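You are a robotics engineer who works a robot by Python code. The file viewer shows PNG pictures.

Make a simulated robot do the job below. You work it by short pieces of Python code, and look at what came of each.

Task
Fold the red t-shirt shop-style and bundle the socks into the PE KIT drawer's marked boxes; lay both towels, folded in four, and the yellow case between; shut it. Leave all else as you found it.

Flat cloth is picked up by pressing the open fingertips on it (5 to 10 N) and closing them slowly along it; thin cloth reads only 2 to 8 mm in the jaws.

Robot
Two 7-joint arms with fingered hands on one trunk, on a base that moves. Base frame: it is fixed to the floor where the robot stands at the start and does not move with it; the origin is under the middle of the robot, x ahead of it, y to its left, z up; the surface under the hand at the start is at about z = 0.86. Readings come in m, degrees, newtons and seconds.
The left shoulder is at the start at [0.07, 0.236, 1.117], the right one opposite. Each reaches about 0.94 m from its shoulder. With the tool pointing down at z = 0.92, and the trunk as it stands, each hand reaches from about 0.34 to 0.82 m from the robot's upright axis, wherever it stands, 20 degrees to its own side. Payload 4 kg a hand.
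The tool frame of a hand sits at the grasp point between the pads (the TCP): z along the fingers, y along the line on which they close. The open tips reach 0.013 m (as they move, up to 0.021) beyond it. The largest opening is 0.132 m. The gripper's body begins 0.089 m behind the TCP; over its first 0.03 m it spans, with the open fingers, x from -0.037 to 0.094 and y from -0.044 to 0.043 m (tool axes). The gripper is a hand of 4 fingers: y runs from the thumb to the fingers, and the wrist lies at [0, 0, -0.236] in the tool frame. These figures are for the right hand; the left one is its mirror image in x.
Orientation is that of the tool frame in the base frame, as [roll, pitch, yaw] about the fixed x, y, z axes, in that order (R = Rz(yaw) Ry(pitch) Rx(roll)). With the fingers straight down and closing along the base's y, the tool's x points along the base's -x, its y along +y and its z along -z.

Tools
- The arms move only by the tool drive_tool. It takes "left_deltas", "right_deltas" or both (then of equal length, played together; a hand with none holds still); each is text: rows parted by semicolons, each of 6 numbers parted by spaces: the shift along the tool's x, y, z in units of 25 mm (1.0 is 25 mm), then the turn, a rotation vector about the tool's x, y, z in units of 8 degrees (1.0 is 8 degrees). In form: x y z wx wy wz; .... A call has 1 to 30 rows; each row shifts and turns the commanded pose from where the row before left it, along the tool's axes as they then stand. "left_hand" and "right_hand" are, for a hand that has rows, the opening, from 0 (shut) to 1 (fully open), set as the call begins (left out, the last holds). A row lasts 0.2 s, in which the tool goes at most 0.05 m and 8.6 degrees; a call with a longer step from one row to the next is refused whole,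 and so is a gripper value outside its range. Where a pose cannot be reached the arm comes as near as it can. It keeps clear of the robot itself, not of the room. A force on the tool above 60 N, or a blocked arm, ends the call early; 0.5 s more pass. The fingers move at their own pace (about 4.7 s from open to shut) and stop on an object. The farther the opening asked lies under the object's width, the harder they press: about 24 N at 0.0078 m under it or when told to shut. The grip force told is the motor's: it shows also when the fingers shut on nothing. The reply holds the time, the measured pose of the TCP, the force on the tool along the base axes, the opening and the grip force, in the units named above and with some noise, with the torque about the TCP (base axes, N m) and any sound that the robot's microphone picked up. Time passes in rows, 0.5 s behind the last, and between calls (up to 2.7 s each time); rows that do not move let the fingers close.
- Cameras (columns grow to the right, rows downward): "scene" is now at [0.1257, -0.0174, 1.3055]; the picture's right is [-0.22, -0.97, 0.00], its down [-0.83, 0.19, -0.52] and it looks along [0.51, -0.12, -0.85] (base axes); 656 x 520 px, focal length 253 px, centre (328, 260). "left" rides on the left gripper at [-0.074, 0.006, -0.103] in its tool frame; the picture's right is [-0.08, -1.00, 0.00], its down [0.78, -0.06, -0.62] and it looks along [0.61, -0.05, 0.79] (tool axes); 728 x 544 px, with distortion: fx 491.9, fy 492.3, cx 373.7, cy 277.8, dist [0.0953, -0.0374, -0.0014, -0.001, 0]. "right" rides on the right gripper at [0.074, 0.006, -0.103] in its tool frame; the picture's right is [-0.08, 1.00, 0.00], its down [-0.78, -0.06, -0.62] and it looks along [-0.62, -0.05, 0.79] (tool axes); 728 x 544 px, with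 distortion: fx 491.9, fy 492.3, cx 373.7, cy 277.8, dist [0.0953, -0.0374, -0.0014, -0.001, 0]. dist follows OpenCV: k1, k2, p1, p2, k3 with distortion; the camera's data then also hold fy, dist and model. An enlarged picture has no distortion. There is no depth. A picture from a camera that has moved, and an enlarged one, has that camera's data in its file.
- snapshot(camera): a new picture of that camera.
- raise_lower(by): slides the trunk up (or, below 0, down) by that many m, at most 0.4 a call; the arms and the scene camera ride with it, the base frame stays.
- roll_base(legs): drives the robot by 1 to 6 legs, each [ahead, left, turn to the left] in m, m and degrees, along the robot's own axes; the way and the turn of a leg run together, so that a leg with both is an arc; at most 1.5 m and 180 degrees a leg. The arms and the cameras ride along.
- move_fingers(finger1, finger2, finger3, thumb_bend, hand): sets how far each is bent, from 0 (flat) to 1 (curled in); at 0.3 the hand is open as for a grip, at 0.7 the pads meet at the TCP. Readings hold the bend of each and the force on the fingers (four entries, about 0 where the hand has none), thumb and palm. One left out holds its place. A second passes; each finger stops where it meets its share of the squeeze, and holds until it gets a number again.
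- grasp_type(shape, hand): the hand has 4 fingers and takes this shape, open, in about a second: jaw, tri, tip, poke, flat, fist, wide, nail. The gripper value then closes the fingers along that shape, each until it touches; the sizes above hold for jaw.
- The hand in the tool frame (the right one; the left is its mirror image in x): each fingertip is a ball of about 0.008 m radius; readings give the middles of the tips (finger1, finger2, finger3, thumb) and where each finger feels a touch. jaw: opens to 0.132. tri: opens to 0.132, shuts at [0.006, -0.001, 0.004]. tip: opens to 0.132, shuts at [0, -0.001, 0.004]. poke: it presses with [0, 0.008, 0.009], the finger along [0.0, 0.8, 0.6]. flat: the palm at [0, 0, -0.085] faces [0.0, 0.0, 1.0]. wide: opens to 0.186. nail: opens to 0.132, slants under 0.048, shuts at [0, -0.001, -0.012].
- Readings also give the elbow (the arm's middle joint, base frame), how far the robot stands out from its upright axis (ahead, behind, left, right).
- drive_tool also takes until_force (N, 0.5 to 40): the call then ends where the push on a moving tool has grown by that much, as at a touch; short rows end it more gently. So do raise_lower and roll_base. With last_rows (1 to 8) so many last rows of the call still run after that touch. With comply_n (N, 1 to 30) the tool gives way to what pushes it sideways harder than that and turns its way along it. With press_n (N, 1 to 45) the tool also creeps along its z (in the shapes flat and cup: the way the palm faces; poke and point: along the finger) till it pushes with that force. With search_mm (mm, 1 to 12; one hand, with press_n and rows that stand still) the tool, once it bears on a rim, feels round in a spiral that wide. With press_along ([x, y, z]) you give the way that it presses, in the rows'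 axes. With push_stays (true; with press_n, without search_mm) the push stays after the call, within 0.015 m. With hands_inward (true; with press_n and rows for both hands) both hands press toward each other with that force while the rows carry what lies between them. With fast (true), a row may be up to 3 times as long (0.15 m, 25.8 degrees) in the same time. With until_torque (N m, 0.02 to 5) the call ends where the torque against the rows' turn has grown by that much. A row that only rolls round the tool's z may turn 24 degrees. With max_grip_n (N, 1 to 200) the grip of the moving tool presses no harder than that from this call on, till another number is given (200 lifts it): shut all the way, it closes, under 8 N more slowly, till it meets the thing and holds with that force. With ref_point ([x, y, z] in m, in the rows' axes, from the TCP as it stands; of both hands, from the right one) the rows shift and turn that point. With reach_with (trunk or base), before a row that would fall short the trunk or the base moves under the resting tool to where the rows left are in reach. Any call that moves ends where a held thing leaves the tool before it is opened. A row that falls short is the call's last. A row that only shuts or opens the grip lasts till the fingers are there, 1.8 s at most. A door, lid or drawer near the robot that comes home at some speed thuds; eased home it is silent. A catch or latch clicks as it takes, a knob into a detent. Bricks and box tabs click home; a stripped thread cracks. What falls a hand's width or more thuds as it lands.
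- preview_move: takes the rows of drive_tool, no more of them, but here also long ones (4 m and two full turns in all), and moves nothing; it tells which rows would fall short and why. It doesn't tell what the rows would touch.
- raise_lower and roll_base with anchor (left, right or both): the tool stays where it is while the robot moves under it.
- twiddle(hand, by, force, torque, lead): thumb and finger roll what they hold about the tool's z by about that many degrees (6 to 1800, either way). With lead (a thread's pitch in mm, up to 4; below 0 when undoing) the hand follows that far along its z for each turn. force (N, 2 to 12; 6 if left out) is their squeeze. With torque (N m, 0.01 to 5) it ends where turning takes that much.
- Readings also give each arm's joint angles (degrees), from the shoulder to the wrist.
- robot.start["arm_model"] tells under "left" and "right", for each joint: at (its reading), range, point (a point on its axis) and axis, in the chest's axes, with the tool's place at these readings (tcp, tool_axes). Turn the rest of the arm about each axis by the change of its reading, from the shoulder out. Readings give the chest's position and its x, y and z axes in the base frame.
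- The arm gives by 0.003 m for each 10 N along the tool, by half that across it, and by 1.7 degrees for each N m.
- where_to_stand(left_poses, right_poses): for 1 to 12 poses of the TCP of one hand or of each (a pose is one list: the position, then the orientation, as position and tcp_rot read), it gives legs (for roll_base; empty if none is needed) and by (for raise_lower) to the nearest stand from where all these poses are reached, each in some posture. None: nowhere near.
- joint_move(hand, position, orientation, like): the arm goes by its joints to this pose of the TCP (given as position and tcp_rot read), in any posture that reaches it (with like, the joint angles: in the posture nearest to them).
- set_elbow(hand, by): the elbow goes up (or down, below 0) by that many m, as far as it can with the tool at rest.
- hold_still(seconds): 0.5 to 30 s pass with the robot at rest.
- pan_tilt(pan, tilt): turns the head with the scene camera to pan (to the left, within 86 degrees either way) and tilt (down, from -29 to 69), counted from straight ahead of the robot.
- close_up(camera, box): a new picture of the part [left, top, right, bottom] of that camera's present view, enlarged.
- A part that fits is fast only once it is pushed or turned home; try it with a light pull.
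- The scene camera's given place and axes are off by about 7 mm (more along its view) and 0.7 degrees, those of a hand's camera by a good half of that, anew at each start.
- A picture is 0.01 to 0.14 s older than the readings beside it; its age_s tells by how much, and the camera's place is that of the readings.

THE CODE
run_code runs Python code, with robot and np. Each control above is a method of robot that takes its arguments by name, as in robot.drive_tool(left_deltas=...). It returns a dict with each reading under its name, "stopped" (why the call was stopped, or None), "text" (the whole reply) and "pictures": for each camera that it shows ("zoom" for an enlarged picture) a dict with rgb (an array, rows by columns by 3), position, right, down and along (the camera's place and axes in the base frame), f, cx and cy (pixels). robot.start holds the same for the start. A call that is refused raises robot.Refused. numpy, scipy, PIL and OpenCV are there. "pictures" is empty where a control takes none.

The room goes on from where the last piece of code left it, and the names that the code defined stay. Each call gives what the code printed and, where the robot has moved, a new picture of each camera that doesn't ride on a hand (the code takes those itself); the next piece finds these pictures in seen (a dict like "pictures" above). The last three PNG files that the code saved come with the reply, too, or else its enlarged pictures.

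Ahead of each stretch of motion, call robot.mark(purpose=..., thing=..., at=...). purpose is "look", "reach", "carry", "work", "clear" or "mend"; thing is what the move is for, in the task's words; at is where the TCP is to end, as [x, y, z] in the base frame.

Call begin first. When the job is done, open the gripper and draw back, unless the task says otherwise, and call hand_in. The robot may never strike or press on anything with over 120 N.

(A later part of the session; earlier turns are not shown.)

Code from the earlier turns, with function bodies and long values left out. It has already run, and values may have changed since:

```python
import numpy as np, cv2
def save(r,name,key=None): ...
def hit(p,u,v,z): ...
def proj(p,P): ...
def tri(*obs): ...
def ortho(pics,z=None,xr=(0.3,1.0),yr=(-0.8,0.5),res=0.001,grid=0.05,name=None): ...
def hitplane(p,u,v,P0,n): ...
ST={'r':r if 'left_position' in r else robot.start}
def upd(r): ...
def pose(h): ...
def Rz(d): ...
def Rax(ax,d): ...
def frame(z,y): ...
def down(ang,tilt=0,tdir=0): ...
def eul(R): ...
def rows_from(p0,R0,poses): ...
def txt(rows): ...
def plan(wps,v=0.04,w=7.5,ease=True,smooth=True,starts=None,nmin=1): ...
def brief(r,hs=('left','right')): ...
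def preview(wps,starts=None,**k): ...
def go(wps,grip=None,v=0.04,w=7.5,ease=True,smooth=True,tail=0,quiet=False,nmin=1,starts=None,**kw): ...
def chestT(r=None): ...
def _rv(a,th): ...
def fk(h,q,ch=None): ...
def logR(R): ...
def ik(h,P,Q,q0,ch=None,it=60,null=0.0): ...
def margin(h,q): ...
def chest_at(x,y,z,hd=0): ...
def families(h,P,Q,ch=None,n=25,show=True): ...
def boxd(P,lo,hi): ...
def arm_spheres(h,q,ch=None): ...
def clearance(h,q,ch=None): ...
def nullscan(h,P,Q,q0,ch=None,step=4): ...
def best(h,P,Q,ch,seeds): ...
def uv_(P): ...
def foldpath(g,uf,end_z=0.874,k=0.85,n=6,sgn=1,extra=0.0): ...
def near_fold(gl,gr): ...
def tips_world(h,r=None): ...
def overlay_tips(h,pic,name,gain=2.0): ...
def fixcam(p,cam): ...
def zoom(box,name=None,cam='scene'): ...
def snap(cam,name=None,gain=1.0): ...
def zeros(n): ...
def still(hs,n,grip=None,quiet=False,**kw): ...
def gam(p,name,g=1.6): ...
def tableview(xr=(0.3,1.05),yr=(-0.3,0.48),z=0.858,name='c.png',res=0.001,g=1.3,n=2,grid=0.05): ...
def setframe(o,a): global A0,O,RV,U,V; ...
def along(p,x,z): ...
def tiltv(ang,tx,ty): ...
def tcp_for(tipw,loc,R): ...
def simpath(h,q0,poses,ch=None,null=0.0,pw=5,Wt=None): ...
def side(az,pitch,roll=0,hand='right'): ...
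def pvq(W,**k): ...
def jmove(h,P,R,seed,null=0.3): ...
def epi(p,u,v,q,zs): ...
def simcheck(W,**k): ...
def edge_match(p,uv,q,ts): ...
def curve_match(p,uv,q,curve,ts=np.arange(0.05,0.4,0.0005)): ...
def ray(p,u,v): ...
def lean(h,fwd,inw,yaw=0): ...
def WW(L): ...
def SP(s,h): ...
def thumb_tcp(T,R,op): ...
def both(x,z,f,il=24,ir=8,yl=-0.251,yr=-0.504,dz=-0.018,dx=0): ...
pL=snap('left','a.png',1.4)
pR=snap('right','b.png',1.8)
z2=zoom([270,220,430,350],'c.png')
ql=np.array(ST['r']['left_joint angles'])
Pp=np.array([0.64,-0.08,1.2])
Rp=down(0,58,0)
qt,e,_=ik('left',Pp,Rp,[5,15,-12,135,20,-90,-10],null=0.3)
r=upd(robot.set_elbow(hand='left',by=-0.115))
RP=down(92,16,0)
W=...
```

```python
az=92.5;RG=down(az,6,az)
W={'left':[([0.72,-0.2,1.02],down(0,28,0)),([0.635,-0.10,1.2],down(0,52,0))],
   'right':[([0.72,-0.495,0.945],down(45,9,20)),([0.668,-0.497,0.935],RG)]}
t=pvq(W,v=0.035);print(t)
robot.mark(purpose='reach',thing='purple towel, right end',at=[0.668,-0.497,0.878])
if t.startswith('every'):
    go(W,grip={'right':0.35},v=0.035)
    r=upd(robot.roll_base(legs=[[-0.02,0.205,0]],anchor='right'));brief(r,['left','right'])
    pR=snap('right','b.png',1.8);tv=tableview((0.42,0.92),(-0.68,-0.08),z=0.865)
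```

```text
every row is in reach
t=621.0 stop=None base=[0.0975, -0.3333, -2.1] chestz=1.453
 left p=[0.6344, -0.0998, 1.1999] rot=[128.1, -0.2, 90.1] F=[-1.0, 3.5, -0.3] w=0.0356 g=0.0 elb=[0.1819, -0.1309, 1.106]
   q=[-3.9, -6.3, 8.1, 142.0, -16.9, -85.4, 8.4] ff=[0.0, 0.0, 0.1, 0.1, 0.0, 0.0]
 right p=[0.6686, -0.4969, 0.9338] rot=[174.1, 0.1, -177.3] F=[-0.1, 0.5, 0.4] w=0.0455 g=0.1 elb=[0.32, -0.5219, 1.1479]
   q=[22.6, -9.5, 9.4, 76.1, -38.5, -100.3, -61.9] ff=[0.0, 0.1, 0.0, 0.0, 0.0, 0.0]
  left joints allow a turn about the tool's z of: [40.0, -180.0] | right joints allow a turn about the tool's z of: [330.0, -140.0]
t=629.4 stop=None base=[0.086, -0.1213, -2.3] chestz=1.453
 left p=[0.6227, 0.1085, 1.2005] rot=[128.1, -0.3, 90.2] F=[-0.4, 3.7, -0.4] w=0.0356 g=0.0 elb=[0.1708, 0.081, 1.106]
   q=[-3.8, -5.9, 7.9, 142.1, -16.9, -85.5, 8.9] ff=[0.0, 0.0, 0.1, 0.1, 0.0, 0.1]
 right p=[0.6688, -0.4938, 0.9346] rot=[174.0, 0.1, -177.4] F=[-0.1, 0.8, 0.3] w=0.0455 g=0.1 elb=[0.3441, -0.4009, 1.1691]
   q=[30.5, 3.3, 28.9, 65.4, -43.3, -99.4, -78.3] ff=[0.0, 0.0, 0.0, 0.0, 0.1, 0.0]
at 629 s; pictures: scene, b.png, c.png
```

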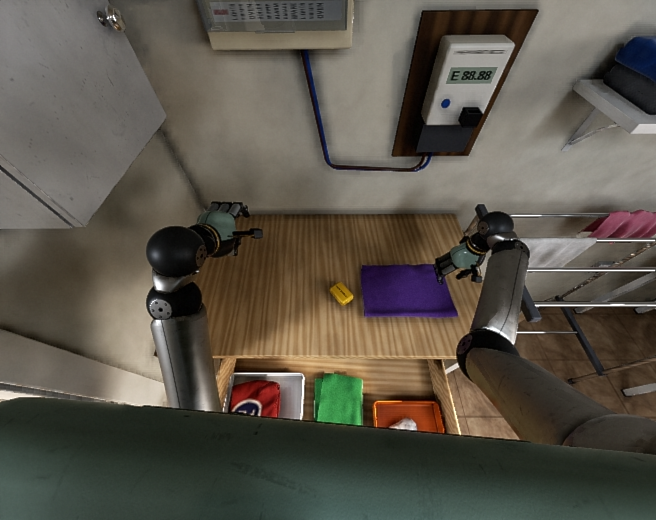

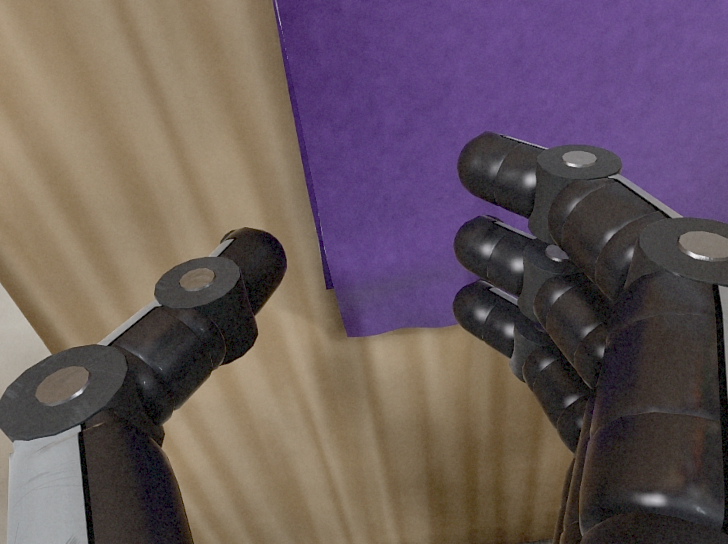

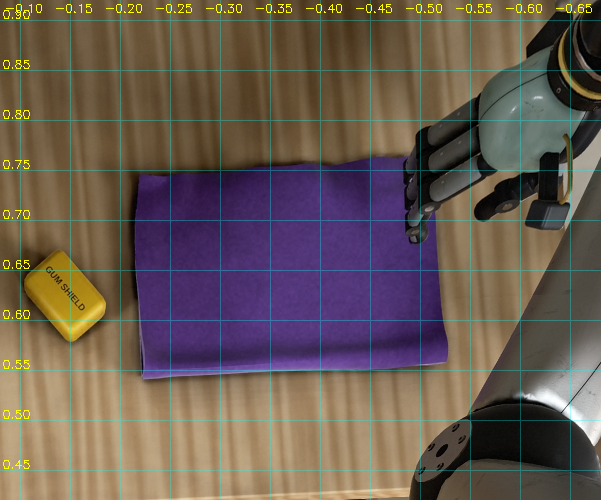

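```python
E=[hit(pR,*uv,0.863) for uv in ((273,0),(297,140),(327,289))];print(np.round(E,4),np.round(hit(pR,347,337,0.867),4))
xe=0.662;ye=np.interp(xe,[e[0] for e in E],[e[1] for e in E])
u=np.array([np.cos(np.radians(az)),np.sin(np.radians(az)),0])
PG=thumb_tcp(np.array([xe,ye,0.869])-0.013*u,RG,0.35);print(ye,PG)
W={'right':[(PG+[0,0,0.005],RG)]}
t=pvq(W,v=0.02);print(t)
if t.startswith('every'):
    go(W,v=0.02,quiet=True)
    still(['right'],5,press_n=6)
    print(tips_world('right'))
    still(['right'],8,grip=0,press_n=6)
    pR=snap('right','b.png',1.8);t=tips_world('right');print(t,np.linalg.norm(t[1]-t[3]))
    tv=tableview((0.42,0.92),(-0.68,-0.08),z=0.866)
```

```text
[[ 0.6205 -0.5156  0.863 ]
 [ 0.6636 -0.5143  0.863 ]
 [ 0.7332 -0.51    0.863 ]] [ 0.7603 -0.503   0.867 ]
-0.5143956433235823 [ 0.6612 -0.4951  0.8784]
every row is in reach
t=632.7 stop=None base=[0.0859, -0.1214, -2.3] chestz=1.453
 right p=[0.6613, -0.4927, 0.8767] rot=[174.1, 0.1, -177.4] F=[-1.2, -0.1, 5.3] w=0.0460 g=0.1 elb=[0.3311, -0.422, 1.1652]
   q=[28.1, 7.5, 22.2, 57.2, -40.4, -88.1, -77.3] ff=[0.0, 0.1, 0.1, 0.0, 2.3, 0.1]
  left_mean force: [-0.38, 3.71, -0.38] | right_mean force: [-0.29, 0.37, 2.48] | right_touch: [-, -, -, [0.0009, -0.0368, 0.0139]] | right joints allow a turn about the tool's z of: [360.0, -210.0]
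[[ 0.6364 -0.4621  0.8746]
 [ 0.6595 -0.4616  0.8749]
 [ 0.6835 -0.4608  0.875 ]
 [ 0.6626 -0.5253  0.8693]]
t=636.9 stop=None base=[0.0859, -0.1213, -2.3] chestz=1.453
 right p=[0.6626, -0.4916, 0.8775] rot=[174.0, 0.2, -177.4] F=[-0.1, 2.0, 6.1] w=0.0021 g=24.4 elb=[0.3322, -0.4219, 1.1651]
   q=[28.3, 7.5, 22.2, 57.1, -40.5, -88.0, -77.3] ff=[0.0, 0.0, 0.0, 0.0, 0.0, 0.0]
  left_mean force: [-0.33, 3.68, -0.33] | right_mean force: [0.01, 2.03, 5.76] | right joints allow a turn about the tool's z of: [360.0, -210.0]
[[ 0.6396 -0.4903  0.8747]
 [ 0.662  -0.4795  0.8741]
 [ 0.6853 -0.4872  0.8733]
 [ 0.6622 -0.5015  0.8739]] 0.02201499488984721
at 637 s; pictures: scene, b.png, c.png
```

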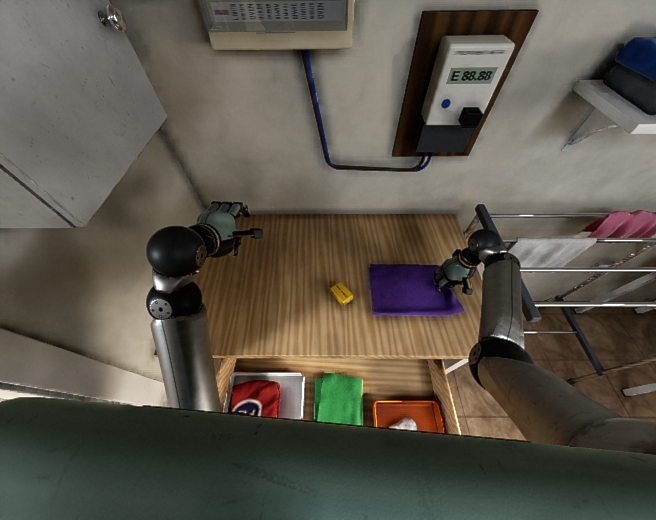

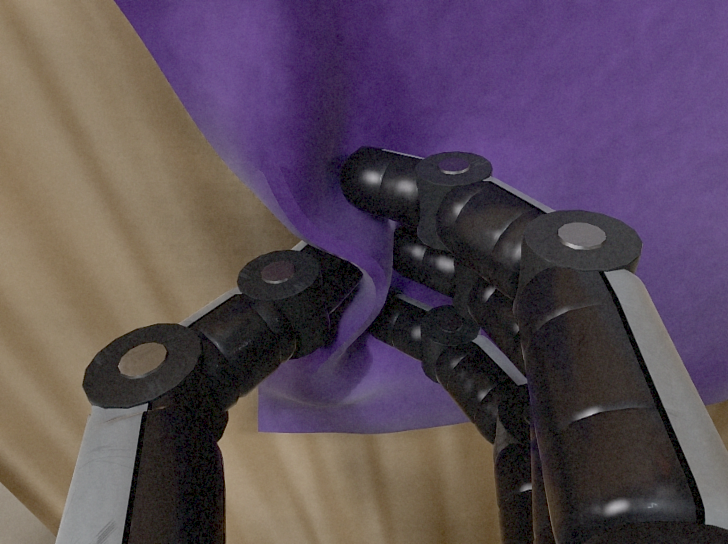

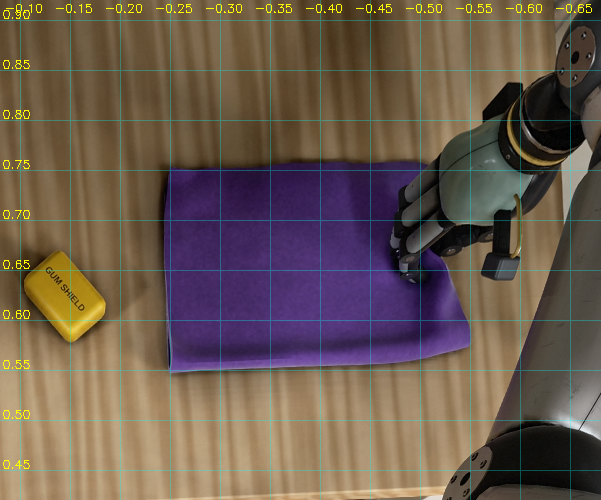

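```python
az=91;u=np.array([np.cos(np.radians(az)),np.sin(np.radians(az)),0]);M0=np.array([0.6545,-0.246,0.861])
r=upd(robot.move_fingers(finger1=0.62,finger3=0.62,finger2=0.8,thumb_bend=0.8,hand='right'))
W={'right':[(SP(0.245,0.055),tiltv(az,6,0)),(SP(0.215,0.098),tiltv(az,10,-12)),(SP(0.165,0.12),tiltv(az,13,-24)),(SP(0.11,0.108),tiltv(az,12,-30))]}
t=pvq(W,v=0.02,w=6);print(t)
W2={'right':W['right']+[(SP(0.06,0.075),tiltv(az,8,-34)),(SP(0.028,0.036),tiltv(az,2,-34))]};print(pvq(W2,v=0.02,w=6))
robot.mark(purpose='work',thing='purple towel: second fold',at=SP(0.028,0.036).tolist())
if t.startswith('every'):
    go(W,v=0.02,w=6)
    pR=snap('right','b.png',1.8);z2=zoom([335,225,485,345],'a.png');gam(z2,'a.png',1.6)
```

```text
every row is in reach
every row is in reach
t=641.4 stop=None base=[0.0859, -0.1214, -2.3] chestz=1.453
 right p=[0.6561, -0.355, 0.9668] rot=[-149.5, 10.9, -176.0] F=[0.0, 0.8, 0.2] w=0.0203 g=0.1 elb=[0.3141, -0.4319, 1.1561]
   q=[25.4, 14.2, -34.2, 85.6, -30.3, -104.2, -36.2] ff=[0.0, 0.1, 0.0, 0.0, 0.0, 0.1]
  right joints allow a turn about the tool's z of: [280.0, -170.0]
at 641 s; pictures: scene, b.png, a.png
```

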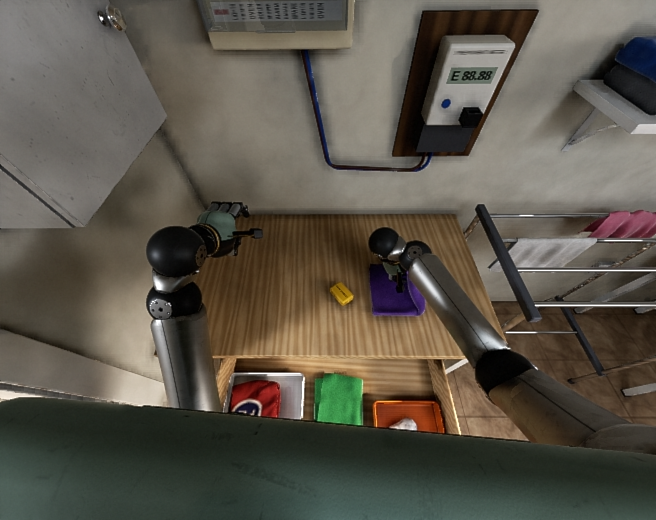

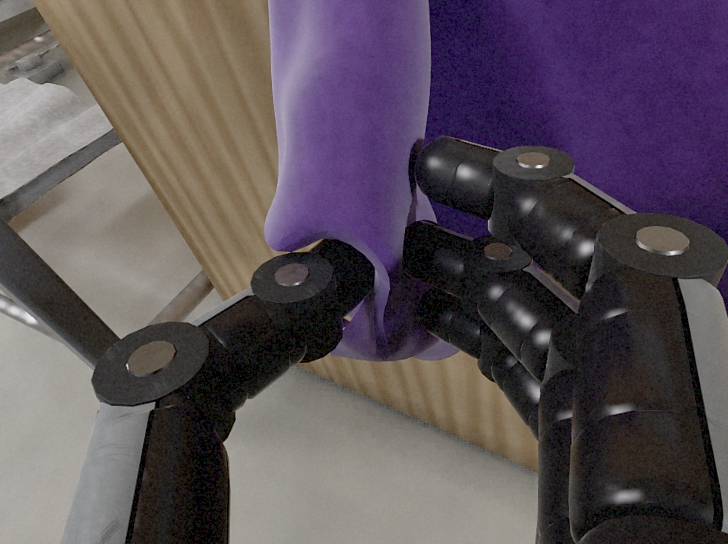

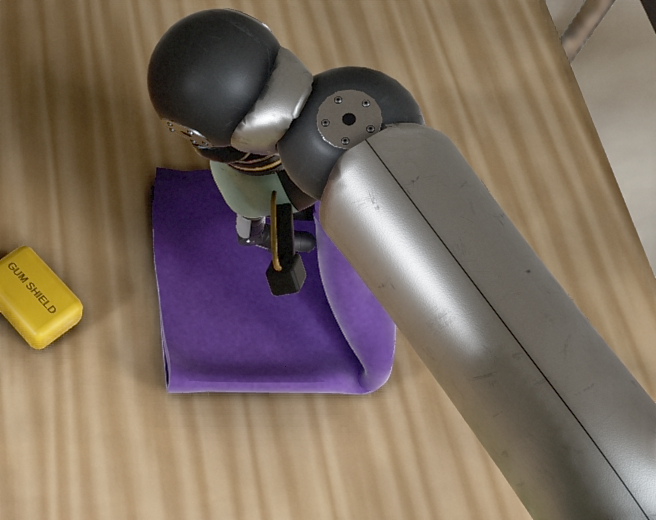

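```python
W={'right':[(SP(0.06,0.078),tiltv(az,8,-36)),(SP(0.030,0.040),tiltv(az,2,-38))]}
t=pvq(W,v=0.02,w=6);print(t)
if t.startswith('every'):
    go(W,v=0.02,w=6)
    pR=snap('right','b.png',1.8);z2=zoom([335,225,485,345],'a.png');gam(z2,'a.png',1.6);print(tips_world('right'))
```

```text
every row is in reach
t=643.3 stop=None base=[0.0859, -0.1214, -2.3] chestz=1.453
 right p=[0.6547, -0.2767, 0.901] rot=[-141.9, 1.2, -178.7] F=[-0.7, 0.7, -0.4] w=0.0200 g=0.0 elb=[0.3749, -0.338, 1.1909]
   q=[37.5, -0.8, -48.6, 51.6, -24.5, -102.0, -31.2] ff=[0.1, 0.0, 0.1, 0.0, 0.1, 0.0]
  right joints allow a turn about the tool's z of: [220.0, -190.0]
[[ 0.6313 -0.264   0.8838]
 [ 0.6553 -0.2682  0.8884]
 [ 0.6774 -0.2626  0.8846]
 [ 0.6546 -0.2817  0.9035]]
at 644 s; pictures: scene, b.png, a.png
```

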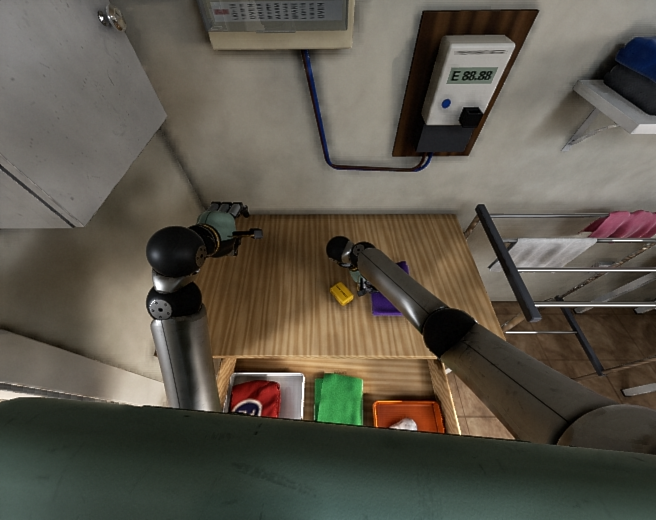

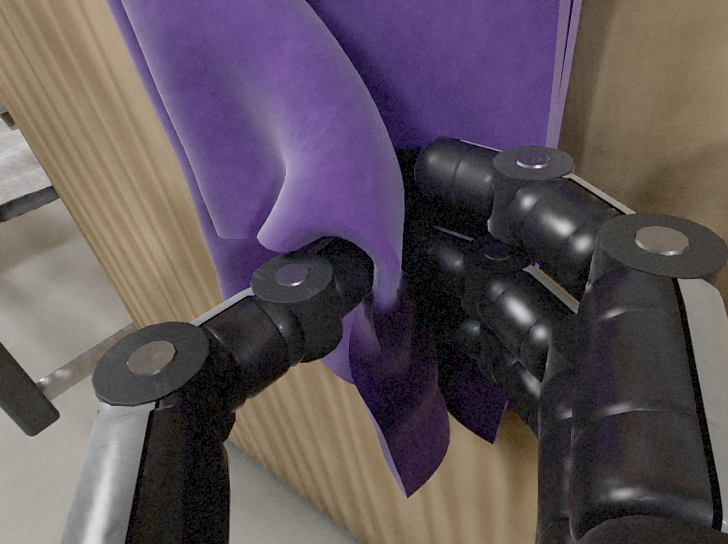

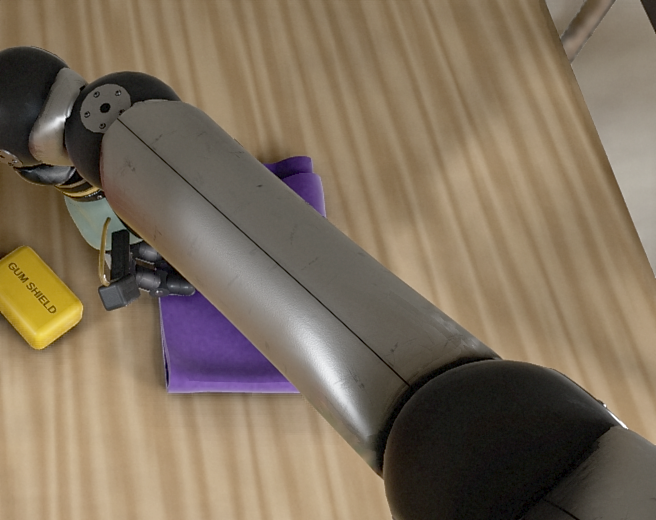

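```python
W1={'right':[(SP(0.012,0.038),down(az,22,az-180)),(SP(-0.008,0.042),down(az-8,10,az-170))]}
W2={'right':[(SP(0.0,0.10),down(az-40,14,0)),(SP(0.15,0.15)+np.array([-0.02,0,0]),down(10,24,0))]}
t=pvq({'right':W1['right']+W2['right']},v=0.02);print(t)
robot.mark(purpose='clear',thing='purple towel',at=SP(0.15,0.15).tolist())
if t.startswith('every'):
    r=go(W1,grip={'right':0.3},v=0.008,w=4)
    if r['stopped']:r=go({'right':W1['right'][1:]},v=0.01,w=5)
    r=go(W2,v=0.03,w=7.5)
    pR=snap('right','b.png',1.8);z2=zoom([355,245,445,330],'a.png');gam(z2,'a.png',1.7)
```

```text
every row is in reach
t=645.7 stop=None base=[0.0859, -0.1214, -2.3] chestz=1.453
 right p=[0.6546, -0.238, 0.9028] rot=[-170.1, 2.7, 173.2] F=[-0.2, 0.7, 0.1] w=0.0398 g=0.0 elb=[0.323, -0.3409, 1.1532]
   q=[25.6, -2.0, -21.9, 68.7, -27.9, -95.6, -36.8] ff=[0.0, 0.0, 0.1, 0.0, 0.0, 0.0]
  right joints allow a turn about the tool's z of: [230.0, -210.0]
t=648.9 stop=None base=[0.0859, -0.1213, -2.3] chestz=1.453
 right p=[0.6362, -0.3968, 1.0105] rot=[155.9, 3.7, 99.2] F=[0.1, 1.3, 0.2] w=0.0398 g=0.0 elb=[0.202, -0.3371, 1.1089]
   q=[3.9, -4.5, 8.3, 110.8, -6.8, -90.1, -14.4] ff=[0.1, 0.1, 0.0, 0.1, 0.0, 0.0]
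  right joints allow a turn about the tool's z of: [250.0, -170.0]
at 649 s; pictures: scene, b.png, a.png
```

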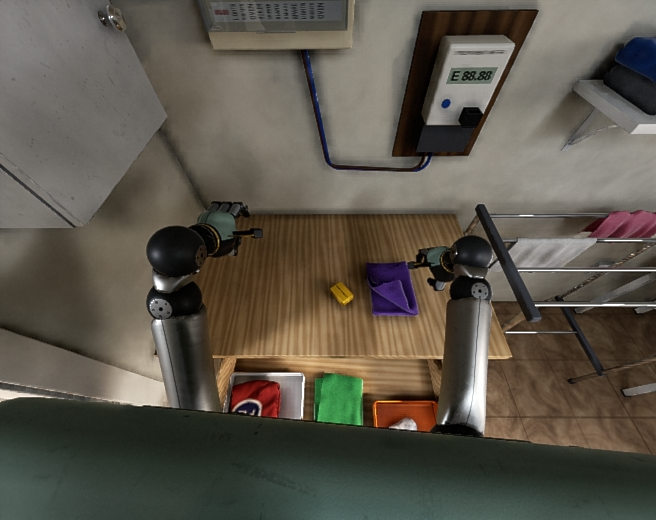

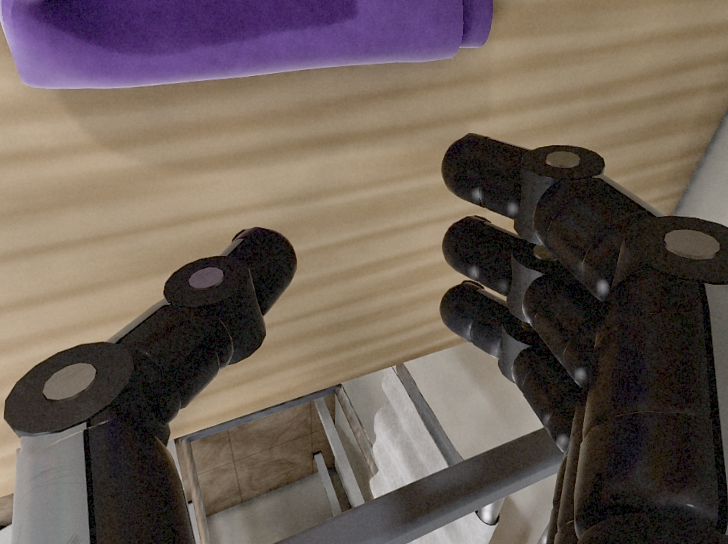

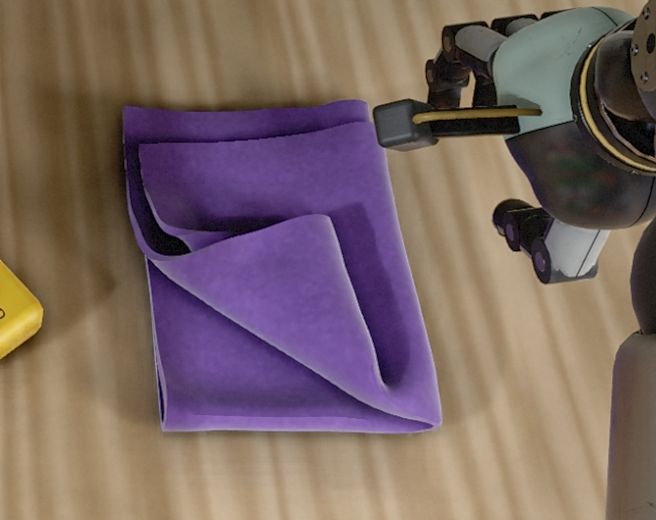

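```python
zP=z2
for z in (0.885,0.90,0.915):print(np.round(hit(z2,328,215,z),3))
print(np.round(hit(z2,150,260,0.88),3),np.round(hit(z2,435,425,0.875),3),np.round(hit(z2,162,430,0.868),3),np.round(hit(z2,124,106,0.875),3),np.round(hit(z2,140,144,0.88),3))
RW=down(130,14,100)
W={'right':[([0.645,-0.36,0.98],down(70,18,40)),([0.645,-0.345,0.945],RW)]}
simcheck(W,v=0.03)
```

```text
[ 0.675 -0.346  0.885]
[ 0.666 -0.342  0.9  ]
[ 0.657 -0.337  0.915]
[ 0.643 -0.244  0.88 ] [ 0.554 -0.391  0.875] [ 0.547 -0.248  0.868] [ 0.751 -0.235  0.875] [ 0.721 -0.242  0.88 ]
right end q [  27.  -13.   30.   75.  -45. -107. -109.] elbow [ 0.33 -0.3   1.16] min margin 7 clear 0.224 rack
every row is in reach
at 649 s; pictures: scene
```

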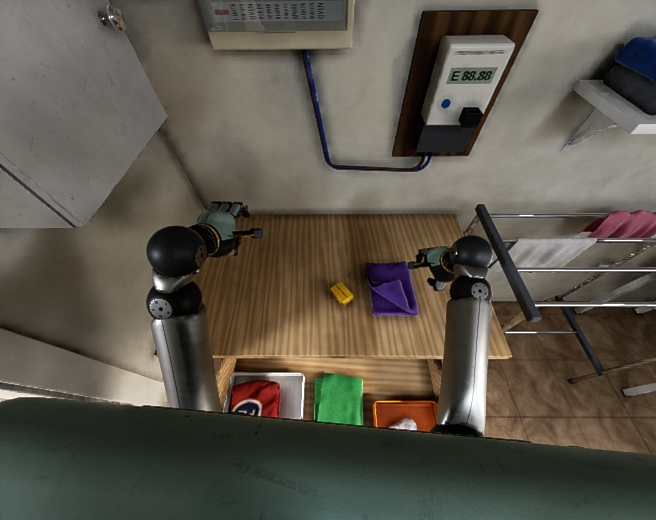

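```python
RW=down(132,12,100)
W={'right':[([0.645,-0.365,0.985],down(70,18,40)),([0.66,-0.345,0.94],RW)]}
t=pvq(W,v=0.03);print(t)
robot.mark(purpose='mend',thing='purple towel: turned-back corner',at=[0.655,-0.335,0.90])
if t.startswith('every'):
    go(W,grip={'right':0.36},v=0.03)
    pR=snap('right','b.png',1.8);print(tips_world('right'))
```

```text
every row is in reach
t=653.7 stop=None base=[0.0859, -0.1214, -2.3] chestz=1.453
 right p=[0.6599, -0.3456, 0.9388] rot=[170.1, 6.0, -138.4] F=[-0.1, 0.6, 0.3] w=0.0473 g=0.1 elb=[0.314, -0.323, 1.1501]
   q=[23.7, -8.3, 15.3, 76.8, -13.1, -102.9, -131.9] ff=[0.0, 0.0, 0.0, 0.1, 0.0, 0.0]
  right joints allow a turn about the tool's z of: [360.0, -90.0]
[[ 0.6221 -0.3375  0.937 ]
 [ 0.6384 -0.3216  0.9385]
 [ 0.6553 -0.3058  0.9418]
 [ 0.681  -0.3686  0.9298]]
at 654 s; pictures: scene, b.png
```

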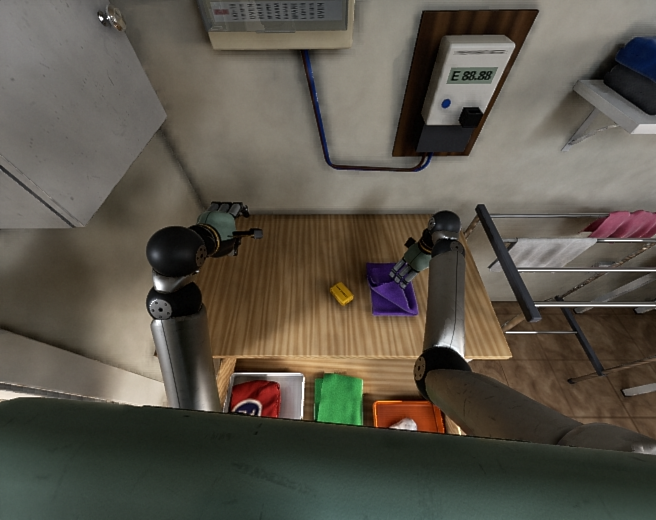

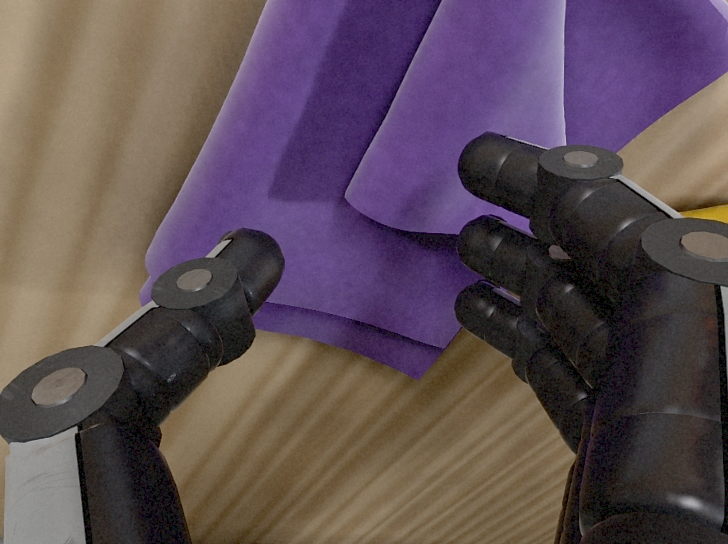

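```python
print('corner',tri((pR,346,197),(zP,328,215)))
e=[(330,217),(340,260),(358,315),(372,355),(382,385)]
for uv in [(365,152),(395,100),(420,42),(440,3)]:print(uv,curve_match(pR,uv,zP,e,ts=np.arange(0.1,0.3,0.0005)))
e=[(328,215),(300,216),(260,230),(220,243),(185,255)]
for uv in [(370,219),(410,231),(455,233)]:print(uv,curve_match(pR,uv,zP,e,ts=np.arange(0.1,0.3,0.0005)))
print('top corner',tri((pR,444,348),(zP,140,144)),'under',tri((pR,418,380),(zP,124,106)))
```

```text
corner (array([ 0.667 , -0.3426,  0.8969]), [0.0005, 0.0005])
(365, 152) (array([ 0.6511, -0.3459,  0.8942]), np.float64(0.5412710935142934))
(395, 100) (array([ 0.6333, -0.3483,  0.8938]), np.float64(0.9397972337856452))
(420, 42) (array([ 0.6175, -0.3517,  0.8916]), np.float64(0.24887298870825433))
(440, 3) (array([ 0.6074, -0.3536,  0.8917]), np.float64(0.6486716031856778))
(370, 219) (array([ 0.6713, -0.328 ,  0.8929]), np.float64(4.416551524138248))
(410, 231) (array([ 0.6604, -0.3234,  0.9094]), np.float64(2.791441789757679))
(455, 233) (array([ 0.652 , -0.3117,  0.9122]), np.float64(0.10527939241221904))
top corner (array([ 0.7184, -0.2416,  0.885 ]), [0.0005, 0.0005]) under (array([ 0.7466, -0.2336,  0.883 ]), [0.0007, 0.0007])
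at 654 s; pictures: none, as the robot has not moved
```

```python
op=0.34
for a_,tl,td in ((145,20,125),(140,18,115),(140,15,110)):
    RW=down(a_,tl,td);u=np.array([np.cos(np.radians(a_)),np.sin(np.radians(a_)),0])
    PW=thumb_tcp(np.array([0.6655,-0.3335,0.887])-0.017*u,RW,op)
    W={'right':[(PW+[0.003,-0.003,0.015],RW),(PW,RW),([0.635,-0.318,0.935],down(a_,6,60)),([0.60,-0.292,0.94],down(a_,12,-20)),([0.568,-0.27,0.905],down(a_,18,-35))]}
    print(a_,tl,np.round(PW,3),pvq(W,v=0.02))
```

```text
145 20 [ 0.655 -0.328  0.903] every row is in reach
140 18 [ 0.655 -0.327  0.902] every row is in reach
140 15 [ 0.655 -0.326  0.9  ] every row is in reach
at 654 s; pictures: scene
```

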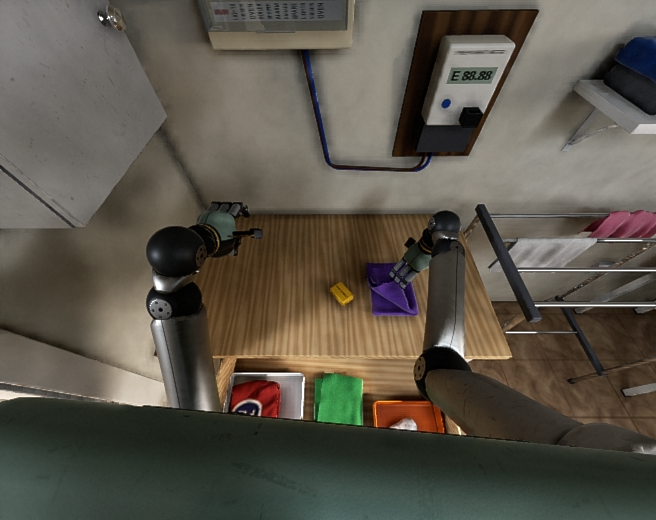

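```python
a_=145;RW=down(a_,20,125);u=np.array([np.cos(np.radians(a_)),np.sin(np.radians(a_)),0])
PW=thumb_tcp(np.array([0.6655,-0.3335,0.886])-0.018*u,RW,op)
go({'right':[(PW+[0.004,-0.003,0.018],RW),(PW,RW)]},grip={'right':op},v=0.012,tail=1)
pR=snap('right','b.png',1.8);print(tips_world('right'))
```

```text
t=655.4 stop=None base=[0.0859, -0.1214, -2.3] chestz=1.453
 right p=[0.6561, -0.3278, 0.9021] rot=[160.9, 6.9, -126.5] F=[-0.2, 0.6, 0.4] w=0.0450 g=0.0 elb=[0.351, -0.3309, 1.1721]
   q=[31.0, -7.6, 20.8, 58.7, -17.6, -102.2, -141.5] ff=[0.0, 0.0, 0.0, 0.1, 0.0, 0.0]
  right joints allow a turn about the tool's z of: [360.0, -90.0]
[[ 0.6182 -0.3288  0.9045]
 [ 0.631  -0.3092  0.907 ]
 [ 0.6451 -0.2925  0.9097]
 [ 0.6806 -0.3446  0.8872]]
at 655 s; pictures: scene, b.png
```

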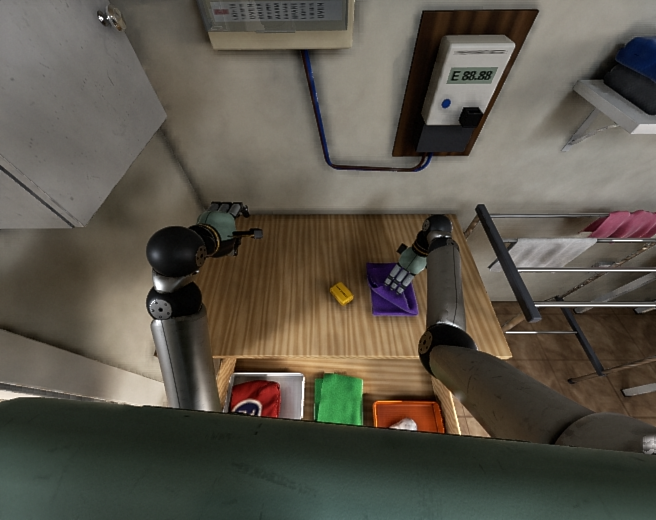

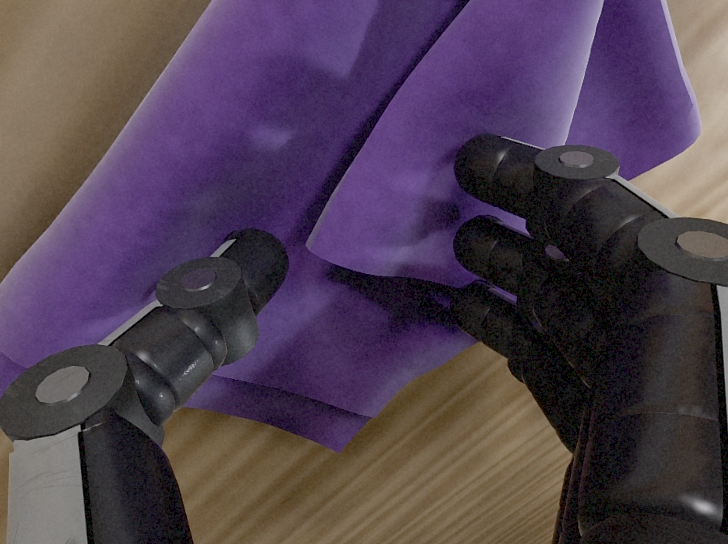

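```python
go({'right':[(PW+[0,0,-0.003],RW)]},v=0.01,quiet=True)
still(['right'],6,grip=0)
pR=snap('right','b.png',1.8);t=tips_world('right');print(t,np.linalg.norm(t[1]-t[3]))
```

```text
t=659.5 stop=None base=[0.0859, -0.1214, -2.3] chestz=1.453
 right p=[0.656, -0.3288, 0.8999] rot=[161.2, 6.4, -126.0] F=[-0.8, 1.0, 1.8] w=0.0000 g=24.0 elb=[0.3521, -0.333, 1.172]
   q=[31.1, -7.3, 20.1, 58.0, -17.6, -101.8, -141.4] ff=[0.0, 0.1, 0.0, 0.0, 0.0, 0.1]
  left_mean force: [-0.35, 3.23, -0.37] | right_mean force: [-0.4, 0.94, 1.32] | right joints allow a turn about the tool's z of: [360.0, -90.0]
[[ 0.6466 -0.3499  0.8932]
 [ 0.6455 -0.3213  0.8967]
 [ 0.6769 -0.3155  0.9011]
 [ 0.6579 -0.3298  0.897 ]] 0.01500233315188
at 660 s; pictures: scene, b.png
```

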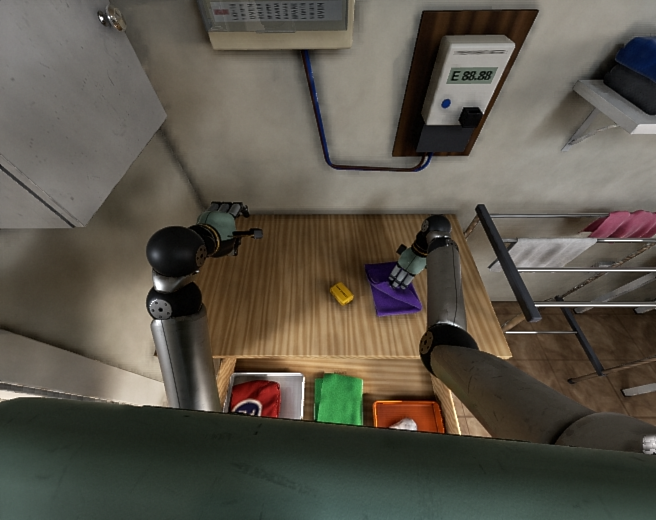

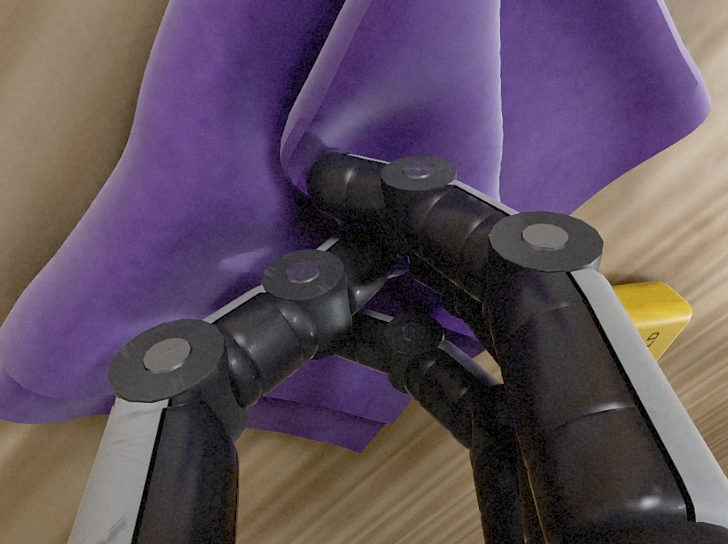

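```python
p,_=pose('right')
go({'right':[(p+[-0.004,0.003,0.03],down(a_,14,125))]},v=0.015,tail=1)
pR=snap('right','b.png',1.8);t=tips_world('right');print(t,np.linalg.norm(t[1]-t[3]))
z2=zoom([355,245,445,330],'a.png');gam(z2,'a.png',1.7)
```

```text
t=660.7 stop=None base=[0.0859, -0.1214, -2.3] chestz=1.453
 right p=[0.6514, -0.3252, 0.9293] rot=[166.6, 4.9, -125.6] F=[-0.2, 0.8, 0.0] w=0.0000 g=23.6 elb=[0.3289, -0.3199, 1.158]
   q=[26.4, -8.9, 15.7, 70.5, -18.7, -105.4, -137.8] ff=[0.1, 0.0, 0.0, 0.0, 0.0, 0.0]
  right joints allow a turn about the tool's z of: [360.0, -80.0]
[[ 0.6465 -0.3492  0.9261]
 [ 0.6403 -0.3174  0.9248]
 [ 0.6723 -0.3119  0.9307]
 [ 0.6529 -0.326   0.9276]] 0.015414603465545232
at 661 s; pictures: scene, b.png, a.png
```

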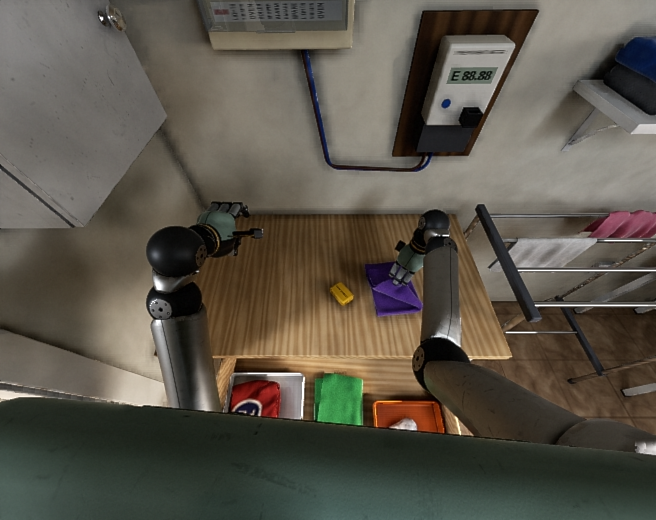

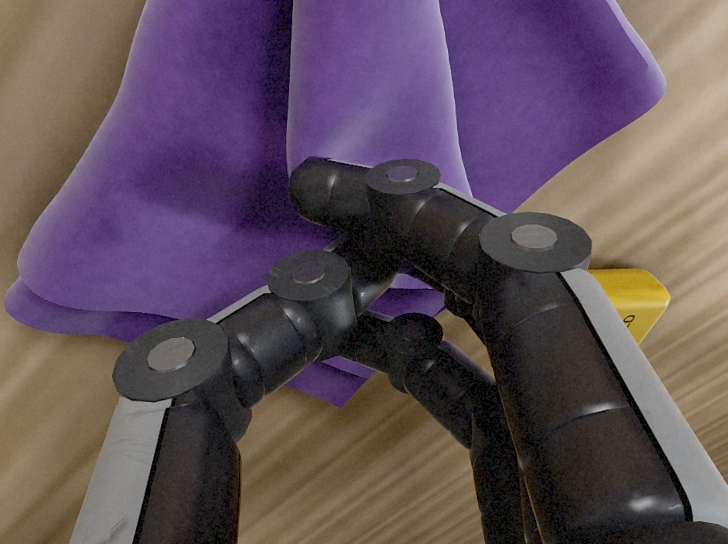

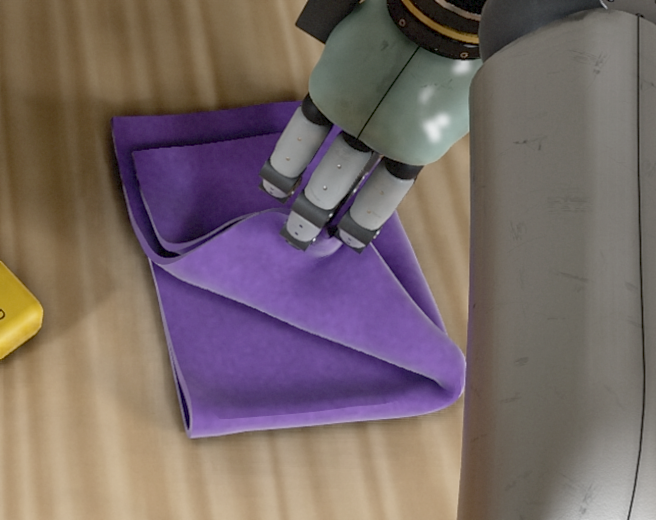

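```python
W={'right':[([0.628,-0.312,0.945],down(a_,6,70)),([0.60,-0.297,0.945],down(a_,12,-10))]}
t=pvq(W,v=0.015);print(t)
if t.startswith('every'):
    go(W,v=0.015,tail=1)
    pR=snap('right','b.png',1.8);t=tips_world('right');print(t,np.linalg.norm(t[1]-t[3]))
    z2=zoom([355,245,445,330],'a.png');gam(z2,'a.png',1.7)
```

```text
every row is in reach
t=662.6 stop=None base=[0.0859, -0.1213, -2.3] chestz=1.453
 right p=[0.6005, -0.2976, 0.9448] rot=[-169.2, 5.4, -124.1] F=[-0.1, 0.8, 0.3] w=0.0000 g=23.5 elb=[0.2061, -0.3601, 1.11]
   q=[4.7, 0.8, -9.0, 101.6, -20.2, -94.6, -118.5] ff=[0.0, 0.1, 0.0, 0.0, 0.0, 0.1]
  right joints allow a turn about the tool's z of: [360.0, -90.0]
[[ 0.5957 -0.3218  0.9456]
 [ 0.5921 -0.2914  0.9352]
 [ 0.6203 -0.2837  0.9502]
 [ 0.6018 -0.2988  0.9445]] 0.015430165261590693
at 663 s; pictures: scene, b.png, a.png
```

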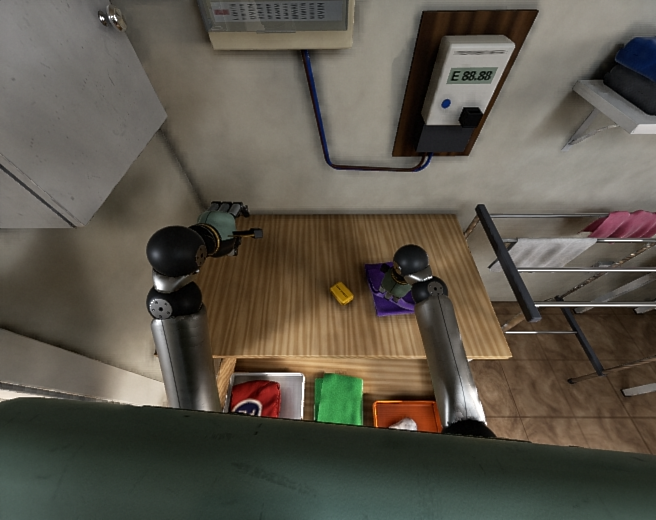

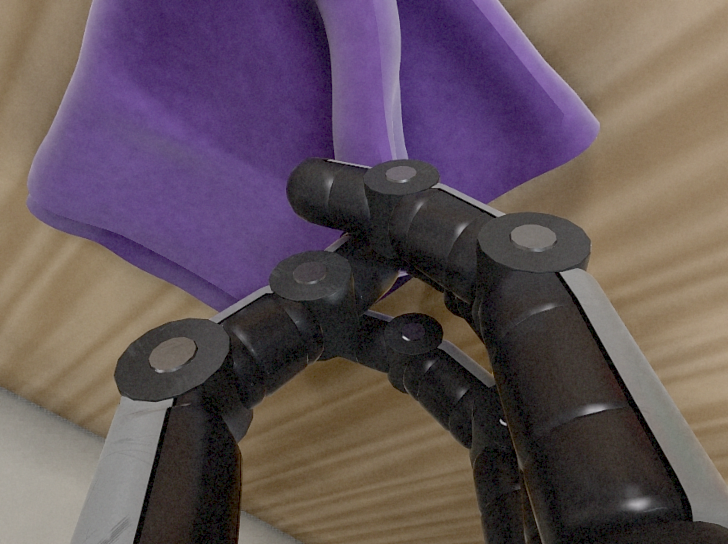

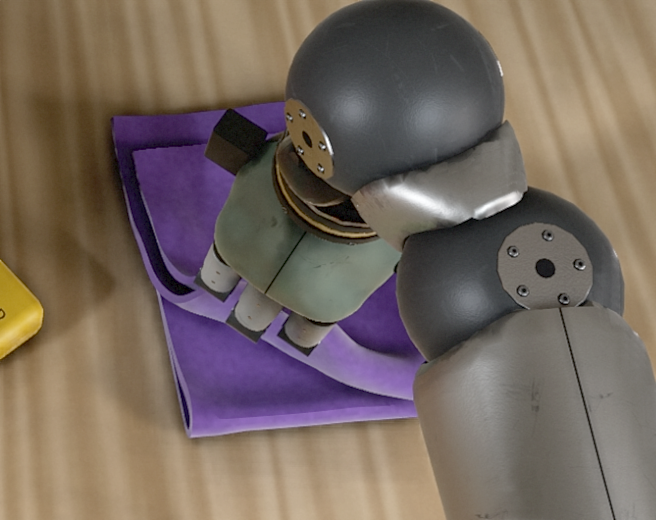

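```python
T=hit(z2,190,434,0.868);print(T)
Pf=np.array([T[0]+0.017,T[1]-0.009,0.899])
W={'right':[((Pf+np.array([0.60,-0.297,0.945]))/2+[-0.003,0.002,0.008],down(a_,20,-25)),(Pf,down(a_,28,-32))]}
t=pvq(W,v=0.012);print(t)
if t.startswith('every'):
    go(W,v=0.012,tail=1)
    pR=snap('right','b.png',1.8);t=tips_world('right');print(t,np.linalg.norm(t[1]-t[3]))
    z2=zoom([355,245,445,330],'a.png');gam(z2,'a.png',1.7)
```

```text
[ 0.5459 -0.2627  0.868 ]
every row is in reach
t=664.7 stop=None base=[0.0859, -0.1214, -2.3] chestz=1.453
 right p=[0.5629, -0.2719, 0.8988] rot=[-151.8, 0.9, -124.8] F=[0.0, 0.4, 0.4] w=0.0000 g=23.9 elb=[0.252, -0.4961, 1.1509]
   q=[17.1, 26.9, -57.6, 101.9, -7.9, -87.1, -82.0] ff=[0.1, 0.0, 0.0, 0.1, 0.0, 0.1]
  right joints allow a turn about the tool's z of: [340.0, -210.0]
[[ 0.5568 -0.2952  0.9041]
 [ 0.5569 -0.2681  0.8865]
 [ 0.5819 -0.2572  0.9049]
 [ 0.5642 -0.2732  0.8991]] 0.015430165261590694
at 665 s; pictures: scene, b.png, a.png
```

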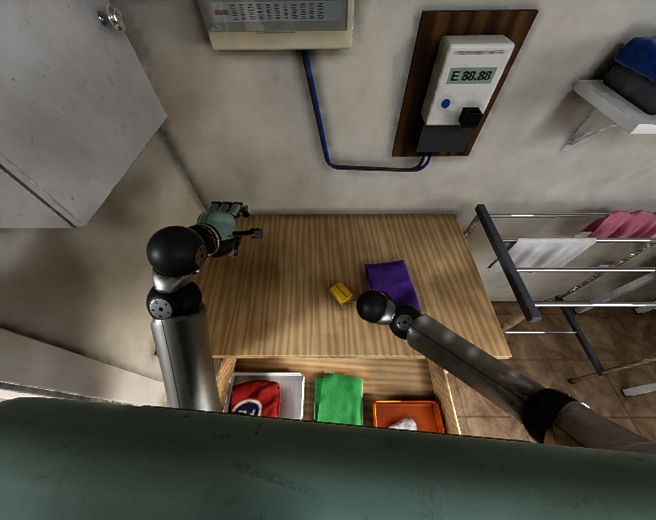

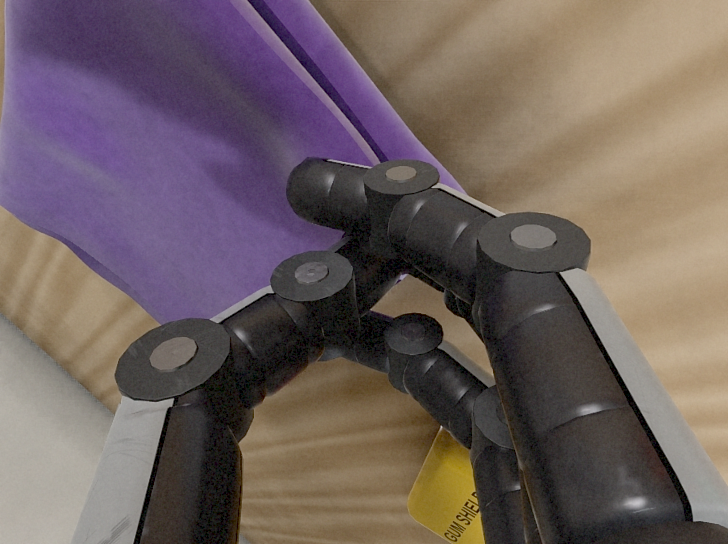

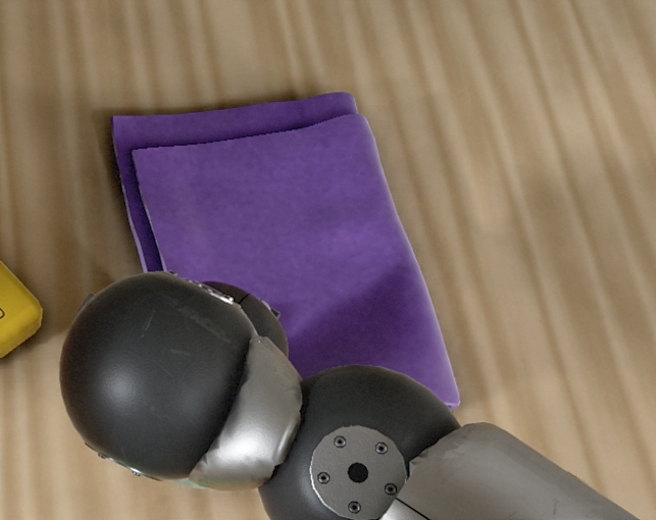

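```python
u=np.array([np.cos(np.radians(a_)),np.sin(np.radians(a_)),0]);p,_=pose('right')
robot.mark(purpose='clear',thing='purple towel',at=(p+0.025*u+[0,0,0.02]).tolist())
r=go({'right':[(p+0.008*u+[0,0,0.003],down(a_,22,-32)),(p+0.025*u+[0,0,0.012],down(a_,14,-32))]},grip={'right':0.2},v=0.005,w=3)
RG=down(6,11,6)
W={'right':[([0.555,-0.275,0.955],down(110,14,-10)),([0.565,-0.32,0.96],down(50,14,6)),([0.572,-0.337,0.935],RG)]}
t=pvq(W,v=0.03);print(t)
robot.mark(purpose='reach',thing='purple towel, folded',at=[0.572,-0.335,0.881])
if t.startswith('every'):
    go(W,grip={'right':0.34},v=0.03)
    pR=snap('right','b.png',1.8);print(tips_world('right'))
    z2=zoom([355,245,445,330],'a.png');gam(z2,'a.png',1.7)
```

```text
t=666.7 stop=None base=[0.0859, -0.1214, -2.3] chestz=1.453
 right p=[0.542, -0.2573, 0.9106] rot=[-165.9, 1.1, -125.0] F=[0.0, 0.8, 0.4] w=0.0270 g=0.0 elb=[0.1861, -0.4138, 1.1112]
   q=[2.4, 11.4, -28.9, 104.1, -16.3, -93.1, -101.1] ff=[0.1, 0.1, 0.0, 0.1, 0.0, 0.0]
  right joints allow a turn about the tool's z of: [340.0, -120.0]
every row is in reach
t=671.2 stop=None base=[0.0859, -0.1214, -2.3] chestz=1.452
 right p=[0.5714, -0.3377, 0.9358] rot=[169.1, 0.0, 95.9] F=[0.0, 0.5, 0.1] w=0.0442 g=0.1 elb=[0.1879, -0.3801, 1.107]
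   q=[2.0, 4.9, -16.5, 104.5, 40.8, -95.4, -31.5] ff=[0.0, 0.1, 0.1, 0.0, 0.0, 0.0]
  right joints allow a turn about the tool's z of: [230.0, -210.0]
[[ 0.5992 -0.3121  0.9362]
 [ 0.602  -0.3344  0.9371]
 [ 0.6029 -0.357   0.9363]
 [ 0.5412 -0.3414  0.9251]]
at 671 s; pictures: scene, b.png, a.png
```

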